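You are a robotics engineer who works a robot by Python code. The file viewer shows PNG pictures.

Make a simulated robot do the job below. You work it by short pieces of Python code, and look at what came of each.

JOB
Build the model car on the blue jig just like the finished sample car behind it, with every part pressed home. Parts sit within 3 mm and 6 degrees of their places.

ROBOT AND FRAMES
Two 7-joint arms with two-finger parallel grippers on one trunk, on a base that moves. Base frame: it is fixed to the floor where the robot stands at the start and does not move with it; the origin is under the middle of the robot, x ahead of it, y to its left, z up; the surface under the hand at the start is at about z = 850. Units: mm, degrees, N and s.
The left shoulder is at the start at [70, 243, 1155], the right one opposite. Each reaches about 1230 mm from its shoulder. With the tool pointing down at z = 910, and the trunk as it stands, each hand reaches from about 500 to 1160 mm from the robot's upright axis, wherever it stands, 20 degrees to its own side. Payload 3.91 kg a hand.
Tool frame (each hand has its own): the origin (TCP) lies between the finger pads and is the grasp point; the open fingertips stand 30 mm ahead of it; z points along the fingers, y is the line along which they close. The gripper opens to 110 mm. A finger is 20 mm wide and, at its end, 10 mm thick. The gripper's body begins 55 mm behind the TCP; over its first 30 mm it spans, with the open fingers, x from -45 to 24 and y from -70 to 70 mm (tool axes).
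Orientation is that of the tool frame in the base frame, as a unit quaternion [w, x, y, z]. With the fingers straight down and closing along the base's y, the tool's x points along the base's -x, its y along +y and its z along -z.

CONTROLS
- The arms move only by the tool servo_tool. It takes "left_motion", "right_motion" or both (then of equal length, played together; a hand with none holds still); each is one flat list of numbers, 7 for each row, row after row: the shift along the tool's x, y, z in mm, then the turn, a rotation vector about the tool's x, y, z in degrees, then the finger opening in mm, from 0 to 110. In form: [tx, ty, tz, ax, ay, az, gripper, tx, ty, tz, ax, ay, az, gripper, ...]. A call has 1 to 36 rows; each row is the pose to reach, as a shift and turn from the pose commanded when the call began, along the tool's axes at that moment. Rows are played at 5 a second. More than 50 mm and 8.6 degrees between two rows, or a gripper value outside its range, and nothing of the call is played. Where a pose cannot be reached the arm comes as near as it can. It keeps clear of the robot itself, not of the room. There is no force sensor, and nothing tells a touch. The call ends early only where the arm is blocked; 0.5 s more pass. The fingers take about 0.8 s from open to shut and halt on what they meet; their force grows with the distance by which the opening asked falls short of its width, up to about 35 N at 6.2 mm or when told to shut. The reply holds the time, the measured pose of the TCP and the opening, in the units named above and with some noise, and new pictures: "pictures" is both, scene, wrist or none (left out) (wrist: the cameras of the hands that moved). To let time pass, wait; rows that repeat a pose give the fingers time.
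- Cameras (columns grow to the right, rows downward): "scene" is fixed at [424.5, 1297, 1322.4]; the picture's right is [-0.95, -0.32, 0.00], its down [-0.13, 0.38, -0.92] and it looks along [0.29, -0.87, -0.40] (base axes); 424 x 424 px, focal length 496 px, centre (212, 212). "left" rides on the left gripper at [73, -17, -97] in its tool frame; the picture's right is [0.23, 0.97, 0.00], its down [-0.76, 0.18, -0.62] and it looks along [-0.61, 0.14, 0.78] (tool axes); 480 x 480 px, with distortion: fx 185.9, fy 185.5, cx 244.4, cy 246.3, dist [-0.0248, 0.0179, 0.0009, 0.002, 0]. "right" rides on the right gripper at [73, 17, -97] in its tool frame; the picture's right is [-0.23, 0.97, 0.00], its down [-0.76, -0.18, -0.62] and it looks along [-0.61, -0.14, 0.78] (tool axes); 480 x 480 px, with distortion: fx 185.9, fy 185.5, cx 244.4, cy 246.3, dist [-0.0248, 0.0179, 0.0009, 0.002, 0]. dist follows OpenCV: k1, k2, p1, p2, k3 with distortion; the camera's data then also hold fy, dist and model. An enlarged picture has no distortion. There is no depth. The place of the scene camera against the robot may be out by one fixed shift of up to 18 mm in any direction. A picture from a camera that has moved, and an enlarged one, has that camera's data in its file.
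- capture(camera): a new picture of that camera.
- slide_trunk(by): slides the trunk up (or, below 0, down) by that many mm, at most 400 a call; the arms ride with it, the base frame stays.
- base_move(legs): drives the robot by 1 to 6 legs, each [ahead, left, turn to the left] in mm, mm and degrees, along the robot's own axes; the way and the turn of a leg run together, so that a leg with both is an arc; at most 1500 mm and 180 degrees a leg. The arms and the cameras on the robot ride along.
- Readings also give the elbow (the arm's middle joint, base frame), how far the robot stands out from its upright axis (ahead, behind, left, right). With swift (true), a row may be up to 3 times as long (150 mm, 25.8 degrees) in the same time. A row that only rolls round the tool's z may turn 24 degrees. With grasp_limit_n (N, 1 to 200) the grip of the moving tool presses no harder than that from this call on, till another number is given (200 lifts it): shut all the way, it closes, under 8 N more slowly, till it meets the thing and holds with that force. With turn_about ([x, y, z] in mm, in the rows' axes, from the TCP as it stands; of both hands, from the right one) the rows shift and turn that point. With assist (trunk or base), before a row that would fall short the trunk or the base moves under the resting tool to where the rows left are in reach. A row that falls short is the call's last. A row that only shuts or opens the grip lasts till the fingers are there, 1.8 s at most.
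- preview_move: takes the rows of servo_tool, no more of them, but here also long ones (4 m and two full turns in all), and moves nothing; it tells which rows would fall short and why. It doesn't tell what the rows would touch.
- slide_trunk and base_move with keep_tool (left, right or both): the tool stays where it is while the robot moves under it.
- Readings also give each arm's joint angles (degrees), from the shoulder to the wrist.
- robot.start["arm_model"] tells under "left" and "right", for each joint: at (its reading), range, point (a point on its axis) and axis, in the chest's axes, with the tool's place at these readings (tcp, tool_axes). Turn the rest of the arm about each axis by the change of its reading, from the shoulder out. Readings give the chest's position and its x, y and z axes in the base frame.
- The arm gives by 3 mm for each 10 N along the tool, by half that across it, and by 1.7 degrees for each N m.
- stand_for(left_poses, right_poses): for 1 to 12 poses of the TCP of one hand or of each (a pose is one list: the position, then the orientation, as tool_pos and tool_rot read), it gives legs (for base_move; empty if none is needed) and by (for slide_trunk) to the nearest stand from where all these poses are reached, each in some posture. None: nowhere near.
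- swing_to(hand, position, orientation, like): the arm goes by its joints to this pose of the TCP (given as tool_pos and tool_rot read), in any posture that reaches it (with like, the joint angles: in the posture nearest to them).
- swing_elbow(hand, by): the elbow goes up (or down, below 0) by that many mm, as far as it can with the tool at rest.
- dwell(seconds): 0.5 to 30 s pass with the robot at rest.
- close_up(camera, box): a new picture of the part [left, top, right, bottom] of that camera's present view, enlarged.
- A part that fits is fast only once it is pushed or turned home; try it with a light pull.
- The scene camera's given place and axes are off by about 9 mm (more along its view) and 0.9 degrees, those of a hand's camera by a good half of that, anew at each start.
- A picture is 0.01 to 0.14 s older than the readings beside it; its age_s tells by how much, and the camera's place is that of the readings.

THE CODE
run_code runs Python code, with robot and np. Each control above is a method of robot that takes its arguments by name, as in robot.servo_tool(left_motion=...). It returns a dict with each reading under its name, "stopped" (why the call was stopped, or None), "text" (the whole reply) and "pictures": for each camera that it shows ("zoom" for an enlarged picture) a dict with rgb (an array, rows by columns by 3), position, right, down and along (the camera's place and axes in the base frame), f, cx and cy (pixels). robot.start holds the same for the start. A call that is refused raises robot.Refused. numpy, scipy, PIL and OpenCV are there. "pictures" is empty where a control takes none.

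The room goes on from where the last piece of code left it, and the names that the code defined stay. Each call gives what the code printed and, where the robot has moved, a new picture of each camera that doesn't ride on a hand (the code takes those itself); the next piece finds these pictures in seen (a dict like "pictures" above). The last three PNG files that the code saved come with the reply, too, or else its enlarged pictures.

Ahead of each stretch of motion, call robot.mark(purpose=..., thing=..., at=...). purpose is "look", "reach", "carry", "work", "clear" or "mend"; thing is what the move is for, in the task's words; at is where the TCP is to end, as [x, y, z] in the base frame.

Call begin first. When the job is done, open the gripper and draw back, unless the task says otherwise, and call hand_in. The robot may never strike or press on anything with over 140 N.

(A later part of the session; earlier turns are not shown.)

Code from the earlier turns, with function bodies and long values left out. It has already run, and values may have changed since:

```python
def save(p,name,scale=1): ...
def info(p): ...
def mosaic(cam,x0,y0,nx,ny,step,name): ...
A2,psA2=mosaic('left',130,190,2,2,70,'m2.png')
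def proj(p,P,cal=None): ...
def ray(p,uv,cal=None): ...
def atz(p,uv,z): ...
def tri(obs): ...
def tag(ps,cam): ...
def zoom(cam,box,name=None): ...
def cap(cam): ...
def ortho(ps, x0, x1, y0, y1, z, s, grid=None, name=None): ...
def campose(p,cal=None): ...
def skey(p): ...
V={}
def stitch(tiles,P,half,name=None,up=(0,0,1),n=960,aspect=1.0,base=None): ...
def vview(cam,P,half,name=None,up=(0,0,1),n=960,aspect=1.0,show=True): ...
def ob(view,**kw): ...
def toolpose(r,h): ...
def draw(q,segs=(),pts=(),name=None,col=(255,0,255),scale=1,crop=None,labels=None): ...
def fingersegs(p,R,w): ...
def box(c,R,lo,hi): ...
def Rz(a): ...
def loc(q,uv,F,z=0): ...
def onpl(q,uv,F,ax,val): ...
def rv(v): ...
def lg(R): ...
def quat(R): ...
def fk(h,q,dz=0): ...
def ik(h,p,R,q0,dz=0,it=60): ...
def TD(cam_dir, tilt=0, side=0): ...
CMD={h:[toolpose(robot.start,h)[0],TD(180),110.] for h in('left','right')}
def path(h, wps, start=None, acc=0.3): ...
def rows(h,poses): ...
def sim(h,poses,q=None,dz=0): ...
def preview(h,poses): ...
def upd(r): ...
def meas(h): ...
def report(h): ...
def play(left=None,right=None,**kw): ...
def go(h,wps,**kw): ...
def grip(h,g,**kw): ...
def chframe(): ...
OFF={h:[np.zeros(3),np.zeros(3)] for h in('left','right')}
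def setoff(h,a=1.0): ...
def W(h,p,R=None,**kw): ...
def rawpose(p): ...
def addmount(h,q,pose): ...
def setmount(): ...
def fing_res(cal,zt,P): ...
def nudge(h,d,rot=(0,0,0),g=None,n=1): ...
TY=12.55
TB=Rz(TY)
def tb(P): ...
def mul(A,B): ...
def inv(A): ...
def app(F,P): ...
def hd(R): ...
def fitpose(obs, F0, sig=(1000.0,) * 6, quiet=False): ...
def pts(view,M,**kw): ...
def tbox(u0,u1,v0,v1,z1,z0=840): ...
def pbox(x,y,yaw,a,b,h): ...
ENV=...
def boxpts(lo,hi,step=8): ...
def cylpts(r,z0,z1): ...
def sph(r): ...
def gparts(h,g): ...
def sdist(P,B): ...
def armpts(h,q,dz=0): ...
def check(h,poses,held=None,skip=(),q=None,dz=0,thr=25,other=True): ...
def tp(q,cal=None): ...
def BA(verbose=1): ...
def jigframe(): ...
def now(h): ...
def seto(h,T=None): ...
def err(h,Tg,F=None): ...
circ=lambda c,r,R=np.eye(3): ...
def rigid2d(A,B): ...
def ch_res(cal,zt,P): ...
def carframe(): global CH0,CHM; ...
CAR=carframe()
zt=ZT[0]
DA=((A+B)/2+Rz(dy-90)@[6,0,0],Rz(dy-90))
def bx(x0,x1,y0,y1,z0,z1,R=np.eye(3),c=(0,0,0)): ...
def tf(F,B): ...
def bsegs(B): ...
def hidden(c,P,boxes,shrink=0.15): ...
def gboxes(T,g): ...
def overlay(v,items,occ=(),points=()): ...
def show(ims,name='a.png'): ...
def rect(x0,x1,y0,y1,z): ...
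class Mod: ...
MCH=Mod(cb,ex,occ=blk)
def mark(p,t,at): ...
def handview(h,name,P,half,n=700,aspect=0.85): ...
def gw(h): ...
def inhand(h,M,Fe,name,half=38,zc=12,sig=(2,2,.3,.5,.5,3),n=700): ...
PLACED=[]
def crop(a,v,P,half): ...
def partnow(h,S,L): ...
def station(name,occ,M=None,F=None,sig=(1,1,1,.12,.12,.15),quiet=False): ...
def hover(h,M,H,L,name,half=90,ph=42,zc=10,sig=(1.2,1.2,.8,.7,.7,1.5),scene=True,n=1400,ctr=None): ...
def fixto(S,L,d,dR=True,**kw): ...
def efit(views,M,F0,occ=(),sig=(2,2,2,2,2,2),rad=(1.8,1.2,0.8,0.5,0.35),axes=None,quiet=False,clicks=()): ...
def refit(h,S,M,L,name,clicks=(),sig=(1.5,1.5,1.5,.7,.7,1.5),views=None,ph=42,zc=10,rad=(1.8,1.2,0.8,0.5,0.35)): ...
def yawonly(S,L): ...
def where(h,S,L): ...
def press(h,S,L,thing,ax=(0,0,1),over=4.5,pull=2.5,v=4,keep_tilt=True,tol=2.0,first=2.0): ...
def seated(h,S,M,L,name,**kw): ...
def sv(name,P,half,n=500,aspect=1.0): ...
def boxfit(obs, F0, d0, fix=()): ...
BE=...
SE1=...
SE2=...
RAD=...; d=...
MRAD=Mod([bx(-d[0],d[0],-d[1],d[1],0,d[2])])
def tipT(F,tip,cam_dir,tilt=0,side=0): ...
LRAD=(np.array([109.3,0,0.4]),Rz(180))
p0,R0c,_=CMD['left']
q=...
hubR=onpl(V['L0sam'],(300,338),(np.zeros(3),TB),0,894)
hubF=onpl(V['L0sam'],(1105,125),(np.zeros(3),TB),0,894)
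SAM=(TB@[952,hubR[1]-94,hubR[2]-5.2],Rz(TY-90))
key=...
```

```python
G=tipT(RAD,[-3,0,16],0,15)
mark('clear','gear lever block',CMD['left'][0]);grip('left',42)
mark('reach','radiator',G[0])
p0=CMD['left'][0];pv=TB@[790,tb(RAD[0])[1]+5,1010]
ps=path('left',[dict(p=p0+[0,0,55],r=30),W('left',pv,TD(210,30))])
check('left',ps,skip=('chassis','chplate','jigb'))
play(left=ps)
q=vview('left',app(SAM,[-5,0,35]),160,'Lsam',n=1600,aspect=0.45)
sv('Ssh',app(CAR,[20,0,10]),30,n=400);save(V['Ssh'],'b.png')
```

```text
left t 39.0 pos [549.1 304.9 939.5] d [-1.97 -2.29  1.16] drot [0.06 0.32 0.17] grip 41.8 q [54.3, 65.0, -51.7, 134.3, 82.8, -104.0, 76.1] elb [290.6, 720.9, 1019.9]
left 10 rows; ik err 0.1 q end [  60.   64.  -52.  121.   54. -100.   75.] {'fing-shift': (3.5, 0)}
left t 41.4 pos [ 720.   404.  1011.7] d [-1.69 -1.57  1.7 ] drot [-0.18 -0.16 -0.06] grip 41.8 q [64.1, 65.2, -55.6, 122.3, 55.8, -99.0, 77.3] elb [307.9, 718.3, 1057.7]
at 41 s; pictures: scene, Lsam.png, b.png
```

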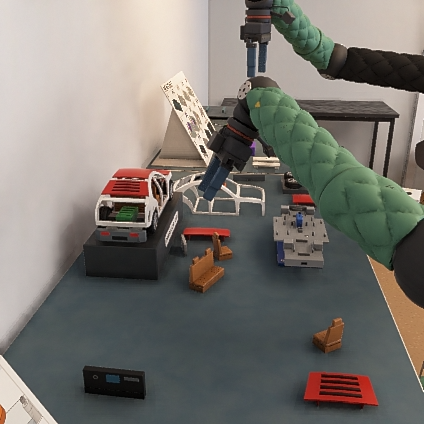

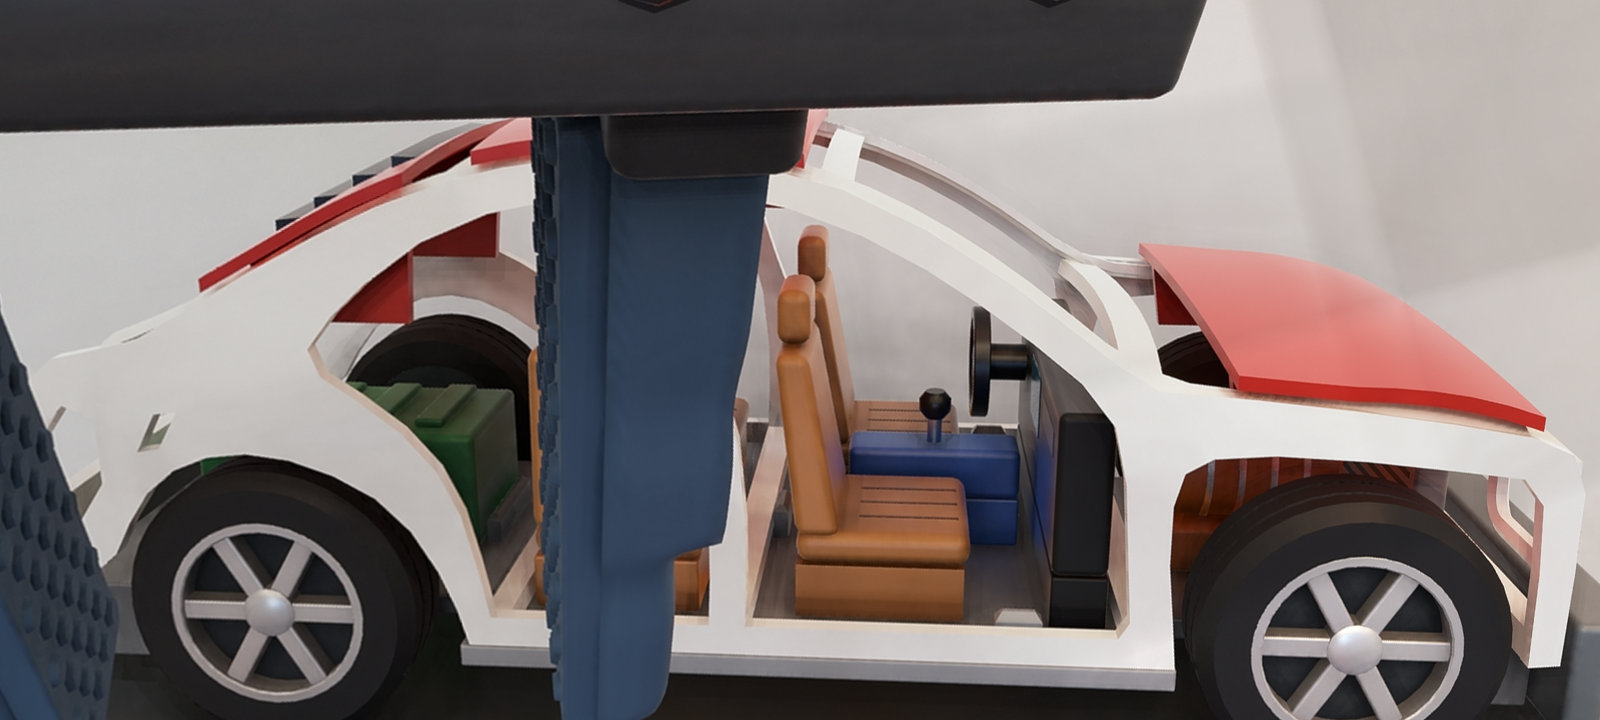

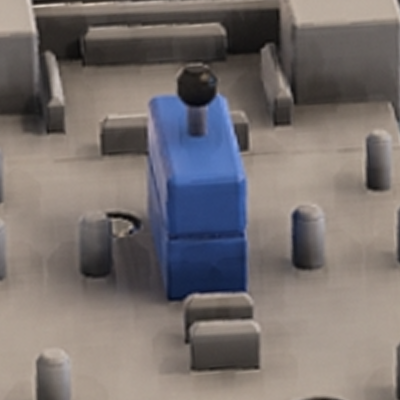

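```python
vview('left',app(SAM,[88,-15,25]),55,'LsamF',n=1000,aspect=0.75)
vview('left',app(SAM,[15,-15,35]),55,'LsamM',n=1000,aspect=1.0)
vview('left',app(SAM,[-75,-15,50]),55,'LsamR',n=1000,aspect=0.75)
vview('left',RAD[0]+[0,0,12],130,'Lrad0',n=1300,aspect=0.7,show=False);
```

```text
at 41 s; pictures: LsamF.png, LsamM.png, LsamR.png
```

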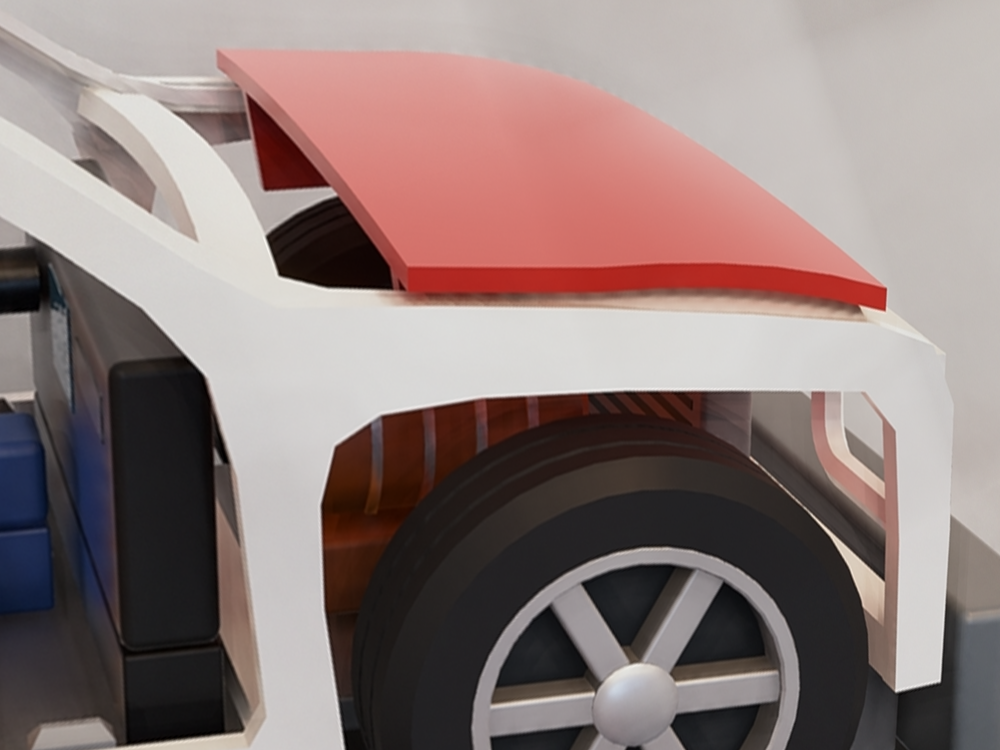

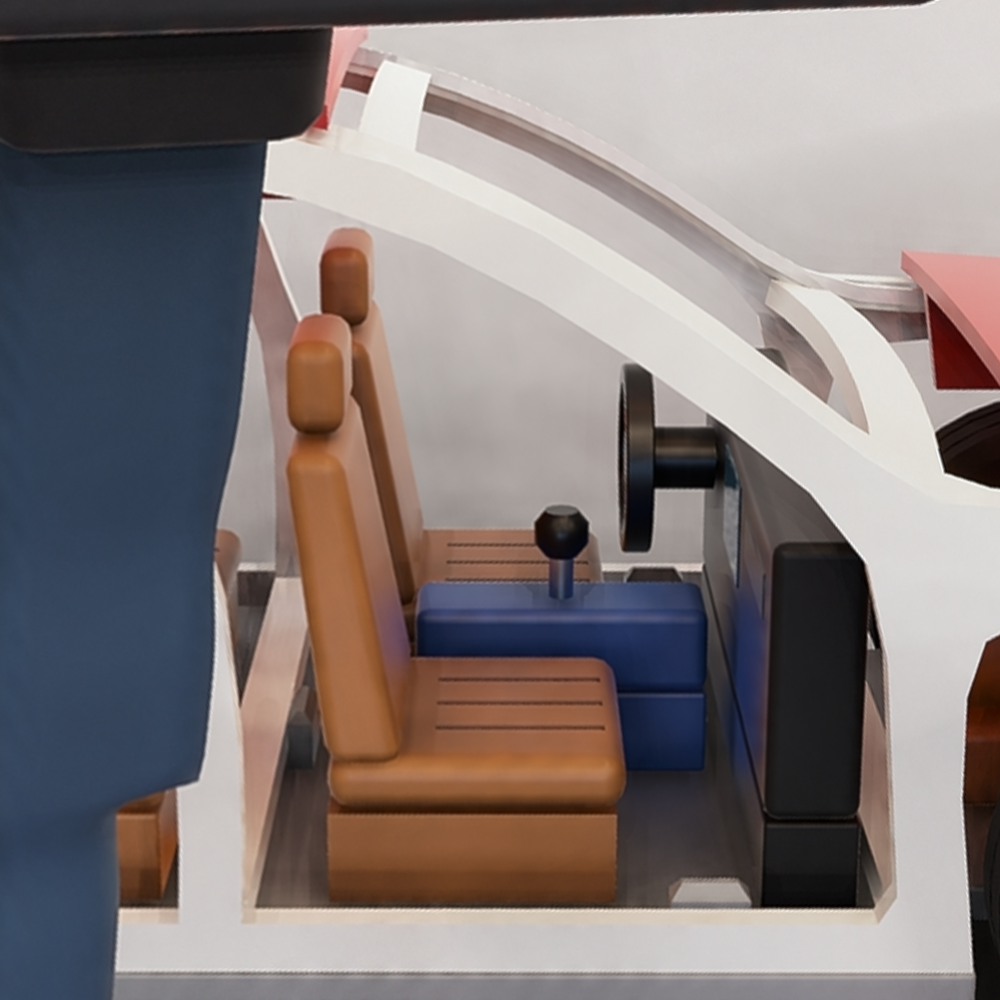

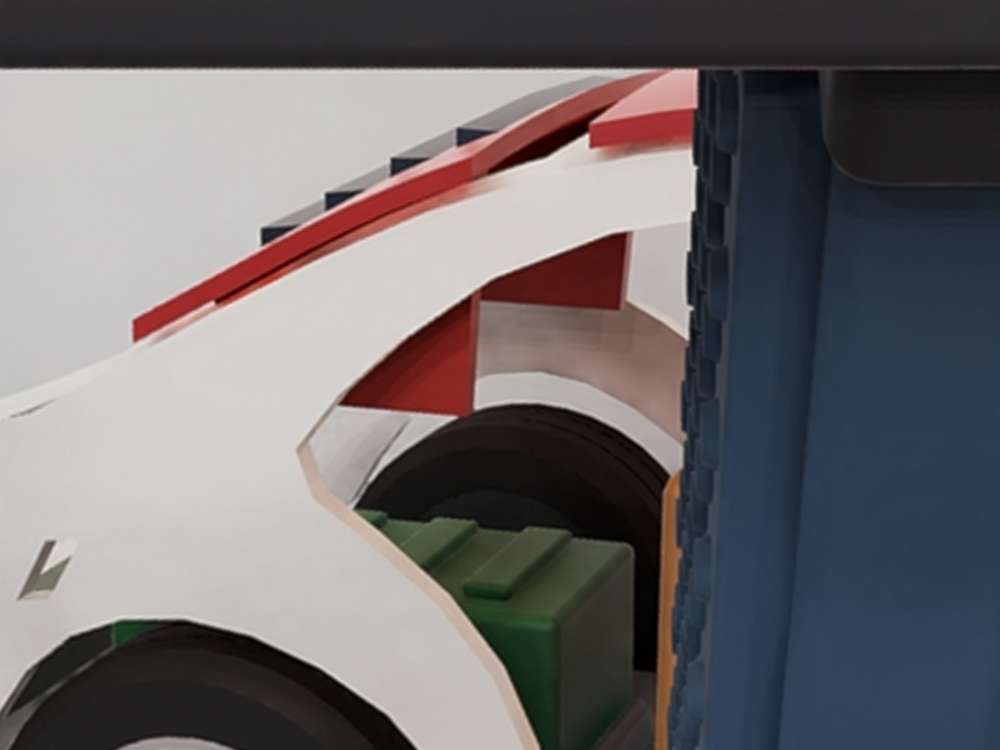

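```python
hR_,e1=tri([(V['Lsam'],(268,611)),(V['L0sam'],(300,338)),(V['S0mid'],(368,249))]);hF_,e2=tri([(V['Lsam'],(1354,650)),(V['L0sam'],(1105,125)),(V['R0b'],(296,450))]);print(tb(hR_),e1,tb(hF_),e2)
SAM=fitpose([('Lsam',(-60.85,-55.4,-3.6),(461,665)),('Lsam',(60.85,-55.4,-3.6),(1175,691)),('Lsam',(-60.85,-55.4,0.3),(461,646)),('Lsam',(60.85,-55.4,0.3),(1175,671)),('L0sam',(-60.85,-55.4,-3.6),(467,329)),('L0sam',(60.85,-55.4,-3.6),(991,185))],SAM,sig=(9,9,9,.05,.05,.3))
print(tb(SAM[0]),app(inv(SAM),hR_),app(inv(SAM),hF_))
def sp(v,y,*uvs):return [np.round(onpl(V[v],u,SAM,1,y),1) for u in uvs]
print('seat',sp('LsamM',-40,(329,903),(616,903),(329,814),(616,814)),'tab',sp('LsamM',-49.7,(671,897),(751,897)))
print('dash',sp('LsamM',-42,(763,907),(856,907),(763,821),(775,552),(864,552)))
print('shifter',sp('LsamM',-6,(704,769),(704,692),(416,615)),sp('LsamM',0,(561,532)))
print('steer',sp('LsamM',24.4,(638,364),(638,552),(655,428),(655,488),(714,457)),'head',sp('LsamM',-32,(289,390),(345,390),(316,342)),sp('LsamM',-39,(288,470),(331,750),(397,750)))
print('bench',sp('LsamM',-40,(160,900),(160,812)),sp('L0sam',-40,(616,222),(616,190)),'tabR',sp('L0sam',-49.7,(553,250),(593,241)),'seat',sp('L0sam',-40,(820,172)))
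print('B pillar',sp('LsamM',-55,(180,920),(243,920)),'sill',sp('LsamM',-55.4,(500,972),(500,923),(975,974)))
for y in(-50,-52):print('hood',y,sp('LsamF',y,(408,267),(408,291),(886,288),(886,310)),sp('LsamF',-y,(218,50)))
print('hatch',sp('LsamR',-47,(134,320),(134,342)),sp('LsamR',-39,(472,160),(472,181)),'roof',sp('LsamR',-40,(590,122),(590,148)),sp('LsamM',-40,(328,130)))
print('fin',sp('LsamR',-28,(470,416)),sp('LsamR',28,(621,309)))
print('batt',sp('LsamR',-16.5,(555,622)),'cam',app(inv(SAM),campose(V['Lsam'])[0]))
```

```text
[895.51 296.26 946.26] [0.6  0.3  0.65] [896.94 112.64 945.48] [0.58 0.63 0.22]
fit [885.32 403.84 940.67] yaw -77.30 tilt [ 0. -0.] d [ 0.14 -1.   -1.87  0.    0.    0.15] sd [0.3  0.17 0.21 0.05 0.05 0.16]
 res [1.4 1.5 0.9 0.4 1.7 1.7]
[951.92 201.82 940.67] [-94.59 -56.16   5.59] [ 89.02 -55.21   4.81]
seat [array([ -3.9, -40. ,   0.4]), array([ 26.1, -40. ,   0.4]), array([ -3.7, -40. ,  10.6]), array([ 26. , -40. ,  10.6])] tab [array([ 31.1, -49.7,   5.9]), array([ 39.1, -49.7,   5.9])]
dash [array([ 41.3, -42. ,   1. ]), array([ 50.9, -42. ,   1. ]), array([ 41. , -42. ,  10.7]), array([ 41.3, -42. ,  39.8]), array([ 50.1, -42. ,  39.8])]
shifter [array([38., -6.,  1.]), array([37.7, -6. , 10.7]), array([ 4.2, -6. , 20.2])] [array([21.1,  0. , 28.4])]
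steer [array([31.1, 24.4, 42.5]), array([31.5, 24.4, 17.9]), array([33.4, 24.4, 34.2]), array([33.5, 24.4, 26.4]), array([40.9, 24.4, 30.5])] head [array([ -7.4, -32. ,  53.8]), array([ -1.8, -32. ,  53.8]), array([ -4.6, -32. ,  58.8])] [array([ -7.1, -39. ,  47.4]), array([ -3.5, -39. ,  17.3]), array([  3.3, -39. ,  17.3])]
bench [array([-21.6, -40. ,   0.8]), array([-21.2, -40. ,  10.8])] [array([-21.9, -40. ,   0.5]), array([-21.7, -40. ,   8.9])] tabR [array([-39.6, -49.7,   5.6]), array([-30.8, -49.7,   5.1])] seat [array([ 26.2, -40. ,  -0.5])]
B pillar [array([-17.5, -55. ,   6. ]), array([-11.3, -55. ,   6. ])] sill [array([ 14. , -55.4,   0.6]), array([ 14. , -55.4,   5.9]), array([ 60.9, -55.4,   0.4])]
hood -50 [array([ 68.3, -50. ,  50.3]), array([ 68.3, -50. ,  48. ]), array([116.7, -50. ,  44.4]), array([116.8, -50. ,  42.1])] [array([67.7, 50. , 51.6])]
hood -52 [array([ 67.8, -52. ,  50.9]), array([ 67.8, -52. ,  48.6]), array([115.8, -52. ,  45.1]), array([115.9, -52. ,  42.8])] [array([68. , 52. , 51.2])]
hatch [array([-104. ,  -47. ,   62.6]), array([-104.1,  -47. ,   60.3])] [array([-70.6, -39. ,  79.4]), array([-70.6, -39. ,  77.3])] roof [array([-58.2, -40. ,  83.8]), array([-58.2, -40. ,  81.3])] [array([ -2.4, -40. ,  81.4])]
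fin [array([-74.8, -28. ,  50.5])] [array([-74.8,  28. ,  50.9])]
batt [array([-69. , -16.5,  24.7])] cam [  14.1  -275.81  116.98]
at 41 s; pictures: none, as the robot has not moved
```

```python
RAD=efit(['Lrad0','Srad'],MRAD,RAD,gboxes(tp(V['Lrad0']),42),sig=(1,1,.3,.01,.01,2))
G=tipT(RAD,[-3,0,16],0,15)
OFF['left']=[np.array([-2.4,-0.9,0.8]),np.zeros(3)]
ps=path('left',[W('left',G[0]-50*G[1][:,2],G[1],g=62,r=25),W('left',G[0],v=18)])
check('left',ps,skip=('rad',))
play(left=ps)
def pregrasp(h,M,F,G,name,half=45,zc=14,scene=True,sig=(1.5,1.5,.4,.05,.05,2)):
    T=now(h);P=app(F,[0,0,zc]);handview(h,name,P,half,n=640);occ=gboxes(T,gw(h));vs=[name]
    if scene: sv(name+'s',P,half,n=480,aspect=1.1);vs.append(name+'s')
    F2=efit([name],M,F,occ,sig=sig,axes=F[1]);G2=mul(F2,mul(inv(F),G))
    print('tool - grasp in tool axes',(T[0]-G2[0])@G2[1],'rot',lg(T[1]@G2[1].T)@G2[1])
    show([overlay(v,[(M,F2)],occ) for v in vs]);return F2,T,G2
F,T,G2=pregrasp('left',MRAD,RAD,G,'Grad')
```

```text
efit d [ 0.07  0.2   0.29 -0.    0.    0.29] sd [0.08 0.11 0.1  0.01 0.01 0.17] n [198, 194] med [0.11, 0.12]
left 8 rows; ik err 0.2 q end [ 59.  59. -58. 107.  62. -93.  71.] {'fing-table': (12.8, 7), 'fing-ped': (7.5, 7), 'palm-sample': (17.0, 7), 'fing-hood': (10.3, 7)}
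left t 43.6 pos [776.  410.6 896. ] d [-1.02 -0.27  1.14] drot [-0.01  0.13  0.08] grip 61.4 q [58.9, 59.7, -57.6, 108.2, 62.3, -94.3, 71.5] elb [339.5, 692.3, 1015.6]
efit d [ 0.01  0.85  0.02  0.   -0.01 -0.17] sd [0.24 0.09 0.23 0.05 0.05 0.28] n [198] med [0.07]
tool - grasp in tool axes [-1.04  0.99 -0.28] rot [-0.02  0.21 -0.29]
at 44 s; pictures: scene, a.png
```

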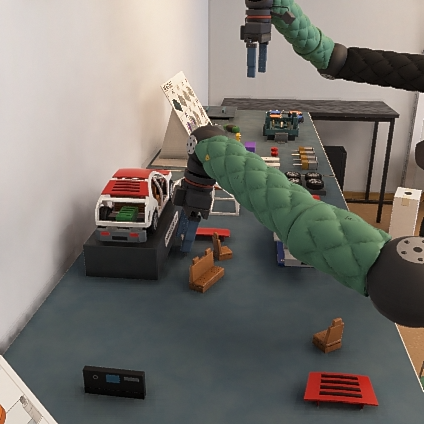

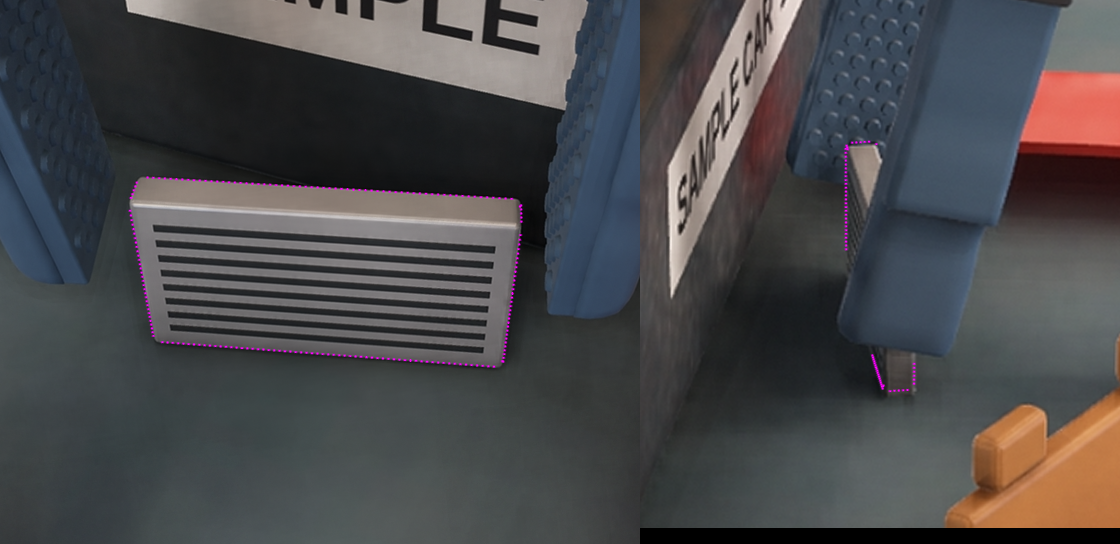

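```python
grip('left',0)
Fe=(F[0]+G2[1][:,1]*((T[0]-G2[0])@G2[1][:,1]),F[1])
HOLD,im=inhand('left',MRAD,Fe,'Irad',half=40,zc=14,sig=(2,2,.3,.3,.3,3))
Tg=mul(mul(CAR,LRAD),inv(HOLD));del ENV['rad']
OFF['left']=[np.array([-2.6,-1.0,1.0]),np.zeros(3)]
p0=CMD['left'][0]
ps=path('left',[dict(p=p0+[-22,-8,95],r=45),W('left',Tg[0]+[0,0,70],Tg[1],r=35),W('left',Tg[0]+[0,0,13.5],v=18)])
check('left',ps,app(HOLD,MRAD.pts()))
mark('carry','radiator',Tg[0]);play(left=ps)
S=hover('left',MRAD,HOLD,LRAD,'Hrad',half=80,ph=45,zc=8,ctr=[75,0,5],sig=(1,1,1,.5,.5,1))
```

```text
left t 44.5 pos [775.9 410.6 896. ] d [-1.12 -0.27  1.14] drot [-0.06  0.23  0.2 ] grip 50.9 q [58.9, 59.7, -57.6, 108.2, 62.4, -94.3, 71.4] elb [339.5, 692.3, 1015.6]
efit d [ 1.66 -0.58  0.2   0.02 -0.31  0.02] sd [0.23 0.14 0.23 0.29 0.24 0.39] n [151] med [0.05]
hold [ 7.85  0.   45.13] axes [178.46   0.49 -23.4 ]
left 22 rows; ik err 0.3 q end [ 59.  61. -56. 132.  86. -89. -11.] {'fing-table': (22.1, 0), 'held-table': (8.0, 0), 'fing-ped': (19.2, 0), 'palm-sample': (19.5, 0), 'fing-chassis': (13.9, 21), 'held-chassis': (-0.1, 21)}
left t 49.3 pos [567. 224. 960.] d [-3.05 -1.13  0.2 ] drot [0.21 0.21 0.15] grip 50.9 q [59.7, 61.4, -56.2, 133.9, 86.3, -89.7, -9.1] elb [329.1, 700.8, 1028.0]
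efit d [-0.48  1.07 -0.62  0.01 -0.02 -0.01] sd [0.12 0.11 0.2  0.11 0.11 0.09] n [475] med [0.05]
efit d [-0.56  0.03  0.44 -0.21  0.08 -0.32] sd [0.13 0.09 0.1  0.27 0.27 0.39] n [150, 154] med [0.01, 0.05]
PART err in car frame [-0.83 -0.75 13.14] rot [-0.25  0.37 -0.23] | off [-3.35 -1.13  0.22] hold [ 8.28  0.04 44.55]
at 49 s; pictures: scene, a.png
```

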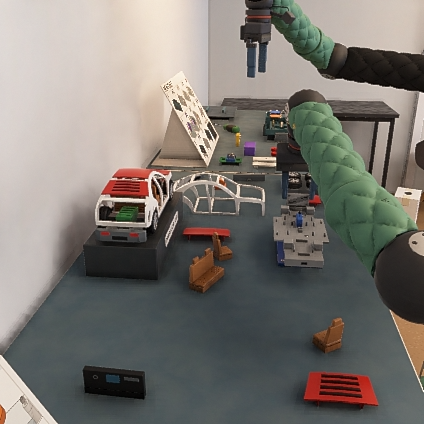

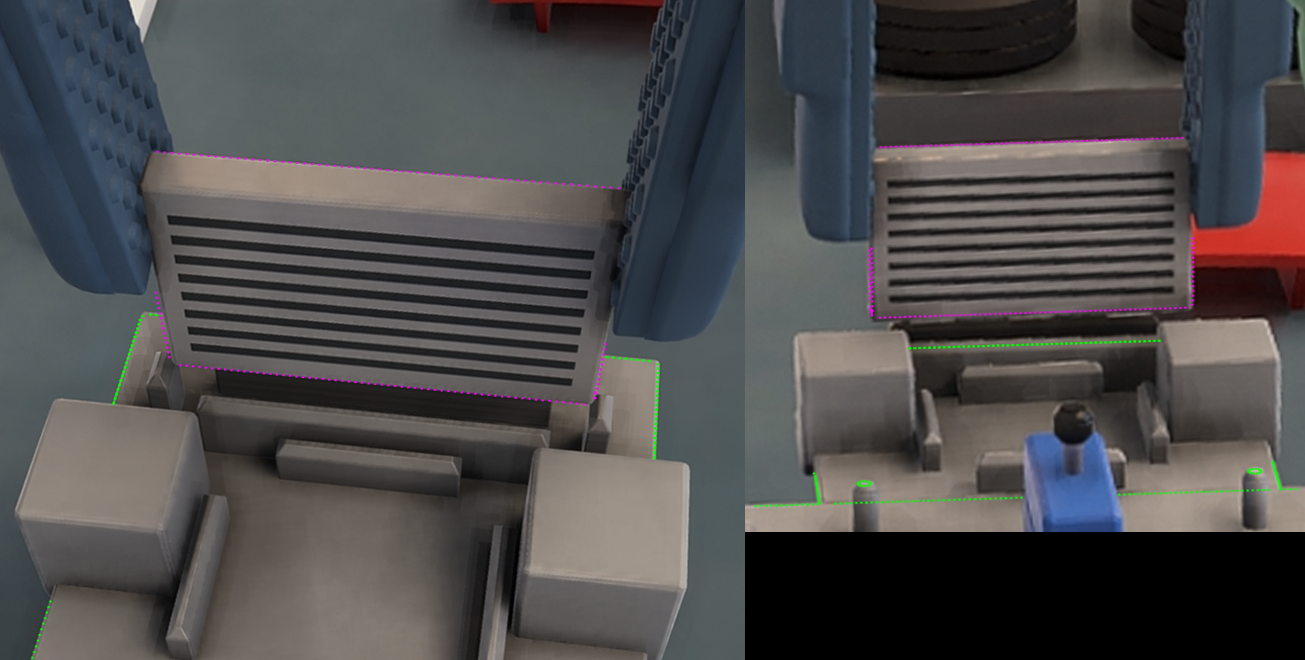

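```python
press('left',S,LRAD,'radiator',over=7,pull=0,first=2.5)
Pv=app(CAR,[109,0,16]);b=sv('t1',Pv,36,n=600,aspect=0.7)['rgb']
play(left=nudge('left',[0,0,7+2.0],n=3));where('left',S,LRAD)
c=sv('t2',Pv,36,n=600,aspect=0.7)['rgb'];show([overlay('t1',[(MRAD,mul(CAR,LRAD))]),overlay('t2',[(MRAD,mul(CAR,LRAD))])])
```

```text
left t 50.7 pos [568.7 224.3 947.3] d [-2.25 -0.19  7.64] drot [ 0.14 -0.02  0.04] grip 50.9 q [58.6, 61.4, -56.7, 133.6, 84.9, -88.7, -9.8] elb [326.2, 703.3, 1024.4]
  part by camera pose [-0.08  0.09  1.16] by reading [-0.56  1.35  0.43] give [-0.17  0.03  8.15]
left t 51.5 pos [569.1 224.3 947.6] d [-1.85 -0.19 -1.06] drot [ 0.25  0.47 -0.02] grip 50.9 q [58.8, 61.3, -56.7, 133.5, 85.3, -89.2, -9.5] elb [324.7, 704.4, 1024.5]
  part by camera pose [-0.25  0.49  0.36] by reading [-0.64  1.37  0.72] give [-0.17  0.75 -1.63]
at 52 s; pictures: scene, a.png
```

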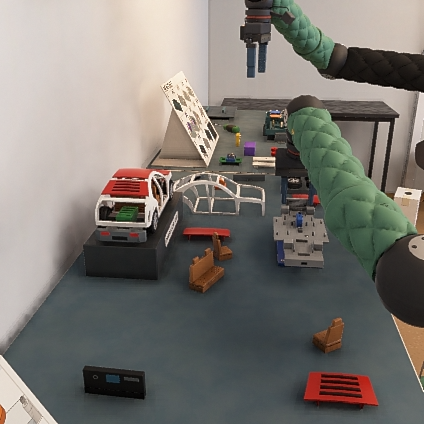

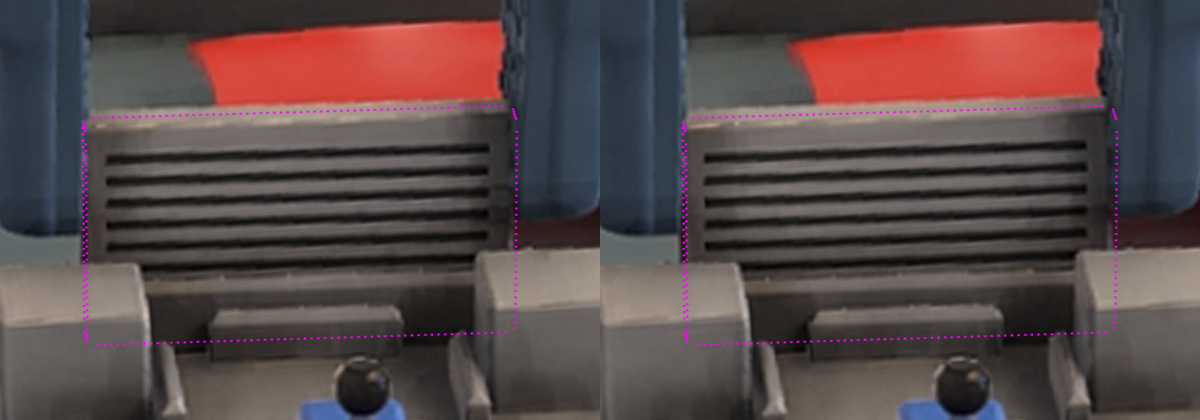

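```python
play(left=nudge('left',[0,0,1.6],n=1));where('left',S,LRAD)
c=sv('t3',Pv,36,n=600,aspect=0.7)['rgb'];show([overlay('t2',[(MRAD,mul(CAR,LRAD))]),overlay('t3',[(MRAD,mul(CAR,LRAD))])])
```

```text
left t 52.0 pos [568.7 222.7 951.6] d [-2.25 -1.79  1.34] drot [ 0.09  0.43 -0.18] grip 50.9 q [59.0, 61.2, -56.6, 133.6, 85.4, -89.4, -9.4] elb [328.0, 703.0, 1024.8]
  part by camera pose [-0.93  0.87  4.48] by reading [0.96 0.63 4.73] give [-0.93  1.    0.88]
at 52 s; pictures: scene, a.png
```

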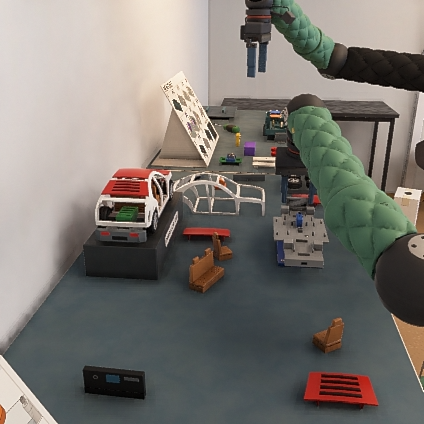

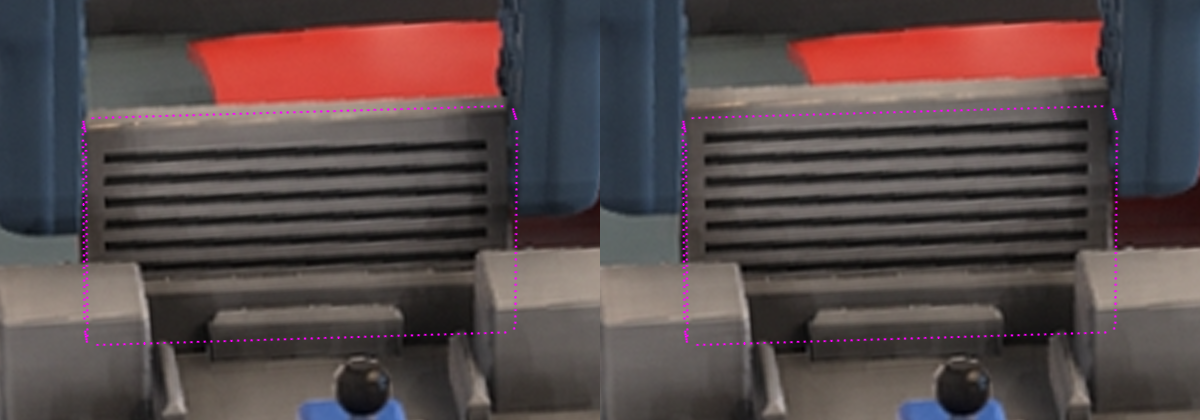

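```python
mark('work','radiator',app(CAR,[105,0,46]))
p0,R0c,_=CMD['left']
play(left=path('left',[dict(p=p0+[0,0,-3.6-7],v=4)])+nudge('left',[0,0,-3.6-7])+nudge('left',[0,0,-3.6-3])+nudge('left',[0,0,-3.6-0.3]))
mark('clear','radiator',CMD['left'][0]);grip('left',62)
LRAD=(np.array([109.3,0,1.2]),Rz(180));PLACED.append((MRAD,LRAD));ENV['radP']=tf(CAR,bx(106,113,-26,26,0,29))
MDA=Mod([bx(-5,5,-41.9,41.9,0,9.8),bx(-4.7,4.7,-41.6,41.6,9.8,40.3)],extra=[np.array([[-5,24.4+3.4*np.cos(a),29.1+3.4*np.sin(a)] for a in np.linspace(0,2*np.pi,19)])])
DA=(DA[0]+DA[1]@[-1,0,0],DA[1])
DA=efit(['S_dash','S0ch','L1dash'],MDA,DA,sig=(2,2,.3,.01,.01,2));print(DA[0],hd(DA[1]))
show([overlay('S_dash',[(MDA,DA)])[200:],overlay('L1dash',[(MDA,DA)])[100:600,:500]])
ENV['dash']=tf(DA,bx(-5,5,-42,42,0,41))
G=tipT(DA,[0,0,22],180)
OFF['left']=[np.array([-2.3,-1.0,0.8]),np.zeros(3)]
p0=CMD['left'][0]
ps=path('left',[dict(p=p0+[0,0,60],r=35),W('left',G[0]+[0,0,75],G[1],g=98,r=40),W('left',G[0],v=22)])
check('left',ps,skip=('dash',));print(preview('left',ps))
```

```text
left t 53.4 pos [568.6 224.1 947.7] d [-2.35 -0.39  1.34] drot [ 0.36  0.22 -0.15] grip 50.9 q [58.8, 61.1, -56.7, 133.5, 85.1, -89.4, -9.5] elb [329.0, 700.4, 1026.0]
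left t 54.8 pos [569.5 222.4 947.4] d [-1.45 -2.09  1.04] drot [-0.02  0.09 -0.23] grip 61.9 q [58.5, 61.3, -56.6, 133.5, 85.1, -88.8, -9.7] elb [328.3, 700.5, 1027.1]
efit d [ 0.55 -0.63 -0.97  0.    0.   -0.01] sd [0.07 0.05 0.07 0.01 0.01 0.1 ] n [195, 266, 240] med [0.06, 0.07, 0.19]
[708.75 847.   849.42] -79.75123349970961
left 22 rows; ik err 0.3 q end [ 57.  76. -55.  72.  82. -91. -86.] {'fing-table': (20.1, 21), 'cam-posterL': (19.5, 19), 'fing-chassis': (10.2, 0), 'fing-radP': (4.0, 0)}
every row is in reach
at 55 s; pictures: scene, a.png
```

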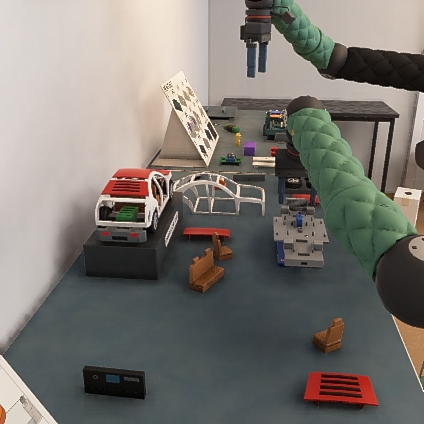

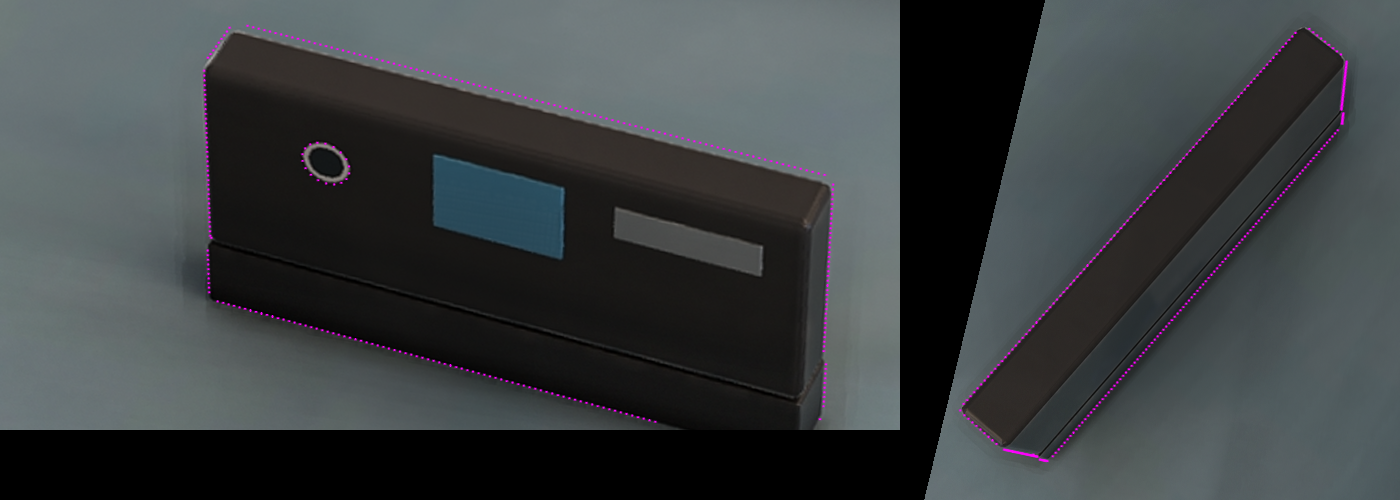

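```python
MDA=Mod([bx(-5,5,-41.9,41.9,0,9.8),bx(-4.5,4.5,-41.5,41.5,9.8,39.4)],extra=[np.array([[-5,24.4+3.4*np.cos(a),29.1+3.4*np.sin(a)] for a in np.linspace(0,2*np.pi,19)])])
DA=efit(['S_dash','S0ch','L1dash'],MDA,(np.r_[DA[0][:2],zt-0.2],DA[1]),sig=(2,2,.1,.01,.01,2))
G=tipT(DA,[0,0,22],180)
ps=path('left',[dict(p=p0+[0,0,60],r=35),W('left',G[0]+[0,0,75],G[1],g=98,r=40),W('left',G[0],v=22)])
mark('reach','dashboard',G[0]);play(left=ps)
F,T,G2=pregrasp('left',MDA,DA,G,'Gda',half=62,zc=20,scene=False)
```

```text
efit d [-0.28  0.55 -0.28  0.    0.   -0.24] sd [0.07 0.06 0.06 0.01 0.01 0.12] n [288, 329, 251] med [0.12, 0.13, 0.24]
left t 60.2 pos [708.8 846.5 903.3] d [-1.98 -2.04  2.19] drot [-0.02  0.16 -0.03] grip 97.3 q [57.8, 77.5, -55.1, 74.8, 82.6, -91.2, -84.9] elb [204.8, 762.5, 1094.2]
efit d [ 1.36 -0.52 -0.54  0.   -0.02  0.15] sd [0.15 0.1  0.23 0.05 0.05 0.17] n [330] med [0.12]
tool - grasp in tool axes [ 1.18 -0.4  -0.68] rot [0.29 0.06 0.3 ]
at 60 s; pictures: scene, a.png
```

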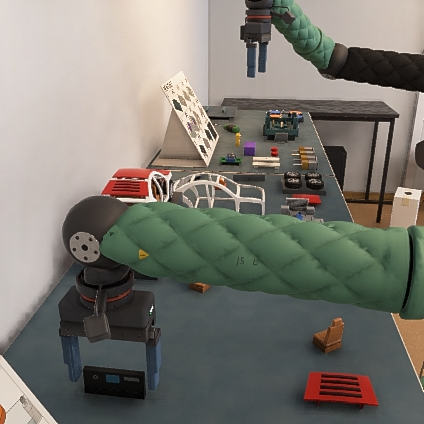

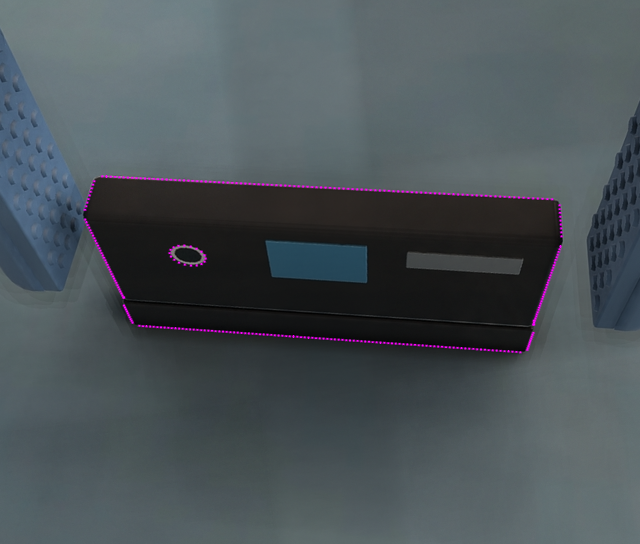

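```python
grip('left',0)
Fe=(F[0]+G2[1][:,1]*((T[0]-G2[0])@G2[1][:,1]),F[1])
HOLD,im=inhand('left',MDA,Fe,'Ida',half=58,zc=20,sig=(2,2,.4,.3,.3,3))
LDA=(np.array([45.7,0.15,0.7]),np.eye(3))
Tg=mul(mul(CAR,LDA),inv(HOLD));del ENV['dash']
OFF['left']=[np.array([-2.9,-1.1,0.8]),np.zeros(3)]
p0=CMD['left'][0];dx=CAR[1]@[0.8,0,0]
ps=path('left',[dict(p=p0+[0,0,110],r=50),W('left',Tg[0]+dx+[0,0,75],Tg[1],r=32),W('left',Tg[0]+dx+[0,0,13],v=18)])
check('left',ps,app(HOLD,MDA.pts()))
mark('carry','dashboard',Tg[0]);play(left=ps)
S=hover('left',MDA,HOLD,LDA,'Hda',half=85,ph=55,zc=15,ctr=[25,0,5],sig=(1,1,1,.5,.5,1))
```

```text
left t 61.4 pos [709.9 846.5 903.8] d [-0.88 -2.04  2.69] drot [-0.09  0.07 -0.03] grip 83.0 q [57.8, 77.5, -55.0, 74.8, 82.6, -91.1, -84.9] elb [205.1, 763.4, 1095.2]
efit d [-0.22  1.48  0.06  0.02 -0.17 -0.07] sd [0.18 0.16 0.3  0.26 0.18 0.21] n [300] med [0.04]
hold [-1.21  0.07 53.32] axes [  0.36 179.88  -0.21]
left 22 rows; ik err 0.3 q end [  62.   63.  -57.  132.   85. -104.  -12.] {'held-table': (6.8, 0), 'cam-posterL': (18.9, 1), 'held-jigb': (13.0, 21), 'fing-chassis': (23.0, 21), 'held-chassis': (-0.3, 21), 'held-chplate': (3.7, 21), 'fing-shift': (6.0, 21), 'held-shift': (3.5, 20)}
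left t 66.2 pos [556.5 281.7 969.7] d [-0.95 -1.98  2.2 ] drot [ 0.02  0.35 -0.3 ] grip 83.0 q [65.8, 63.9, -61.0, 133.8, 87.1, -102.4, -11.0] elb [318.8, 714.1, 1063.5]
efit d [ 0.44  0.86 -0.29 -0.02 -0.04  0.04] sd [0.15 0.06 0.16 0.11 0.11 0.07] n [462] med [0.06]
efit d [-0.55  0.03  1.33  0.05 -0.64  0.03] sd [0.09 0.09 0.07 0.16 0.17 0.17] n [299, 287] med [0.06, 0.1]
PART err in car frame [ 0.43  0.46 15.23] rot [-0.29 -0.47 -0.34] | off [-2.09 -1.27  1.7 ] hold [-0.66  0.09 51.99]
at 66 s; pictures: scene, a.png
```

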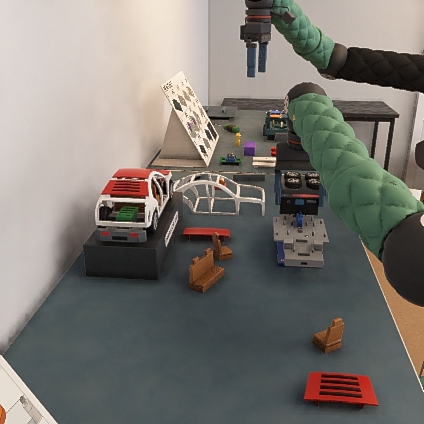

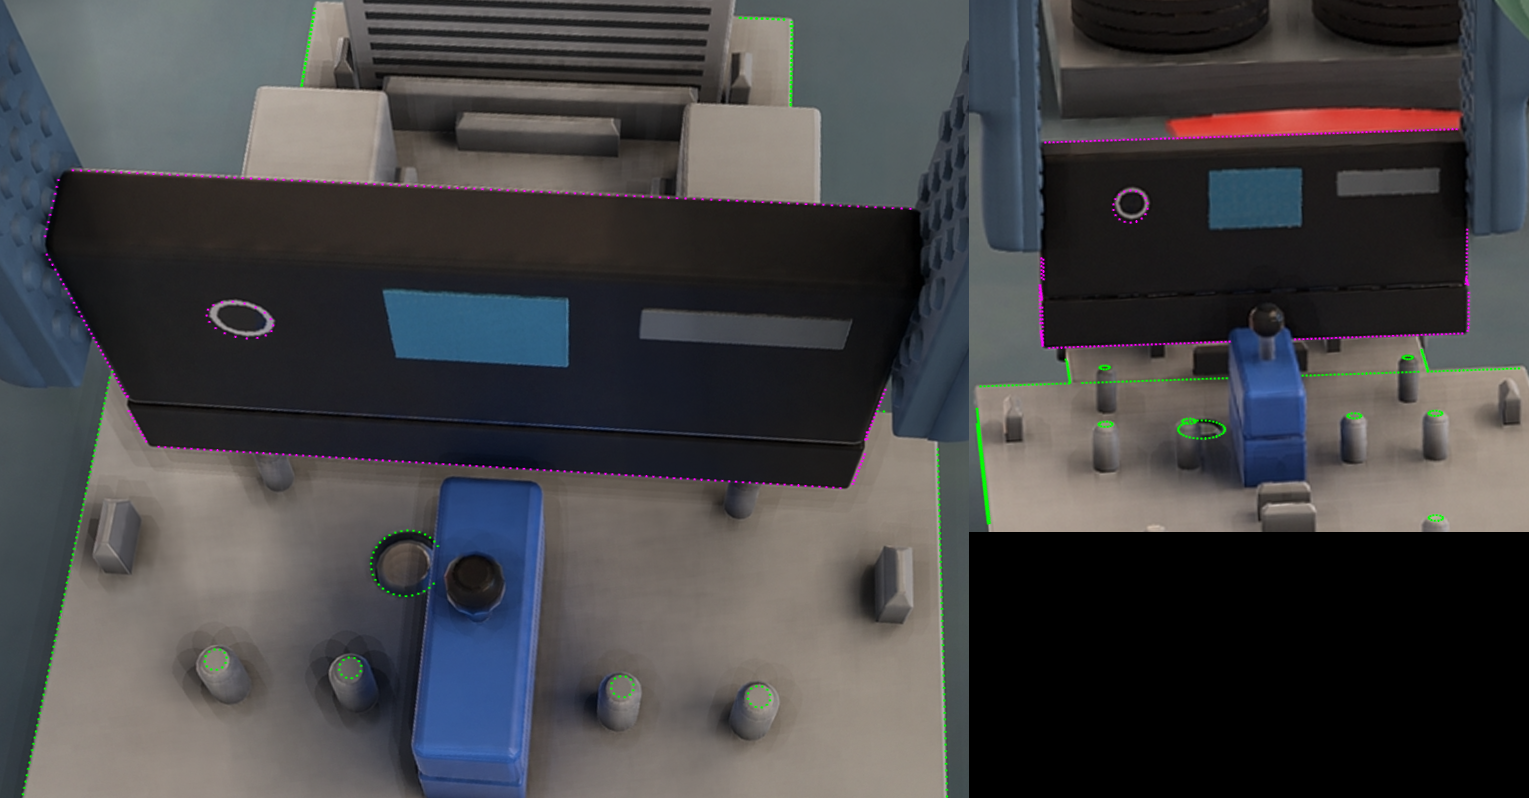

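```python
def press2(h,S,L,thing,ax=(0,0,1),over=7.5,v=4,first=3.0,keep_tilt=True,rest=0.5):
    ax=np.array(ax,float);L2=yawonly(S,L) if keep_tilt else L;s0=S['e']@ax
    w=[fixto(S,L2,ax*(s0-first),v=v,r=1),fixto(S,L2,-ax*over,v=v)]
    mark('work',thing,w[-1]['p']+CAR[1]@ax*over+OFF[h][0])
    ps=path(h,w);pe,Re,g=ps[-1];a=CAR[1]@ax
    ps+=[(pe,Re,g),(pe+a*(over-rest)*0.5,Re,g),(pe+a*(over-rest),Re,g)]
    play(**{h:ps});return where(h,S,L)
def scheck(M,L,name,half=45,zc=15,n=640,occ=(),aspect=0.8,fit=True):
    Fp=mul(CAR,L);sv(name,app(Fp,[0,0,zc]),half,n=n,aspect=aspect);pl=[B for m,l in PLACED if m is not M or l is not L for B in m.at(mul(CAR,l))]
    if fit:efit([name],M,Fp,list(occ)+pl+MCH.at(CAR),sig=(.01,1,2,1,.01,.01),axes=CAR[1],rad=(2.5,1.5,.8,.4))
    return overlay(name,[(M,Fp)],list(occ)+pl)
press2('left',S,LDA,'dashboard')
show([scheck(MDA,LDA,'Cda',half=55,occ=gboxes(now('left'),83))])
```

```text
left t 68.2 pos [554.9 281.7 953.6] d [-2.01 -2.31  1.83] drot [ 0.04  0.18 -0.23] grip 83.0 q [64.5, 64.1, -61.5, 133.8, 85.4, -101.4, -10.9] elb [317.2, 716.6, 1057.3]
  part by camera pose [-0.69  0.11  0.69] by reading [ 1.11  0.01 -0.37] give [-0.56 -0.08  1.19]
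efit d [-0.    0.02 -0.02 -0.24  0.    0.  ] sd [0.01 0.13 0.07 0.14 0.01 0.01] n [268] med [0.13]
at 68 s; pictures: scene, a.png
```

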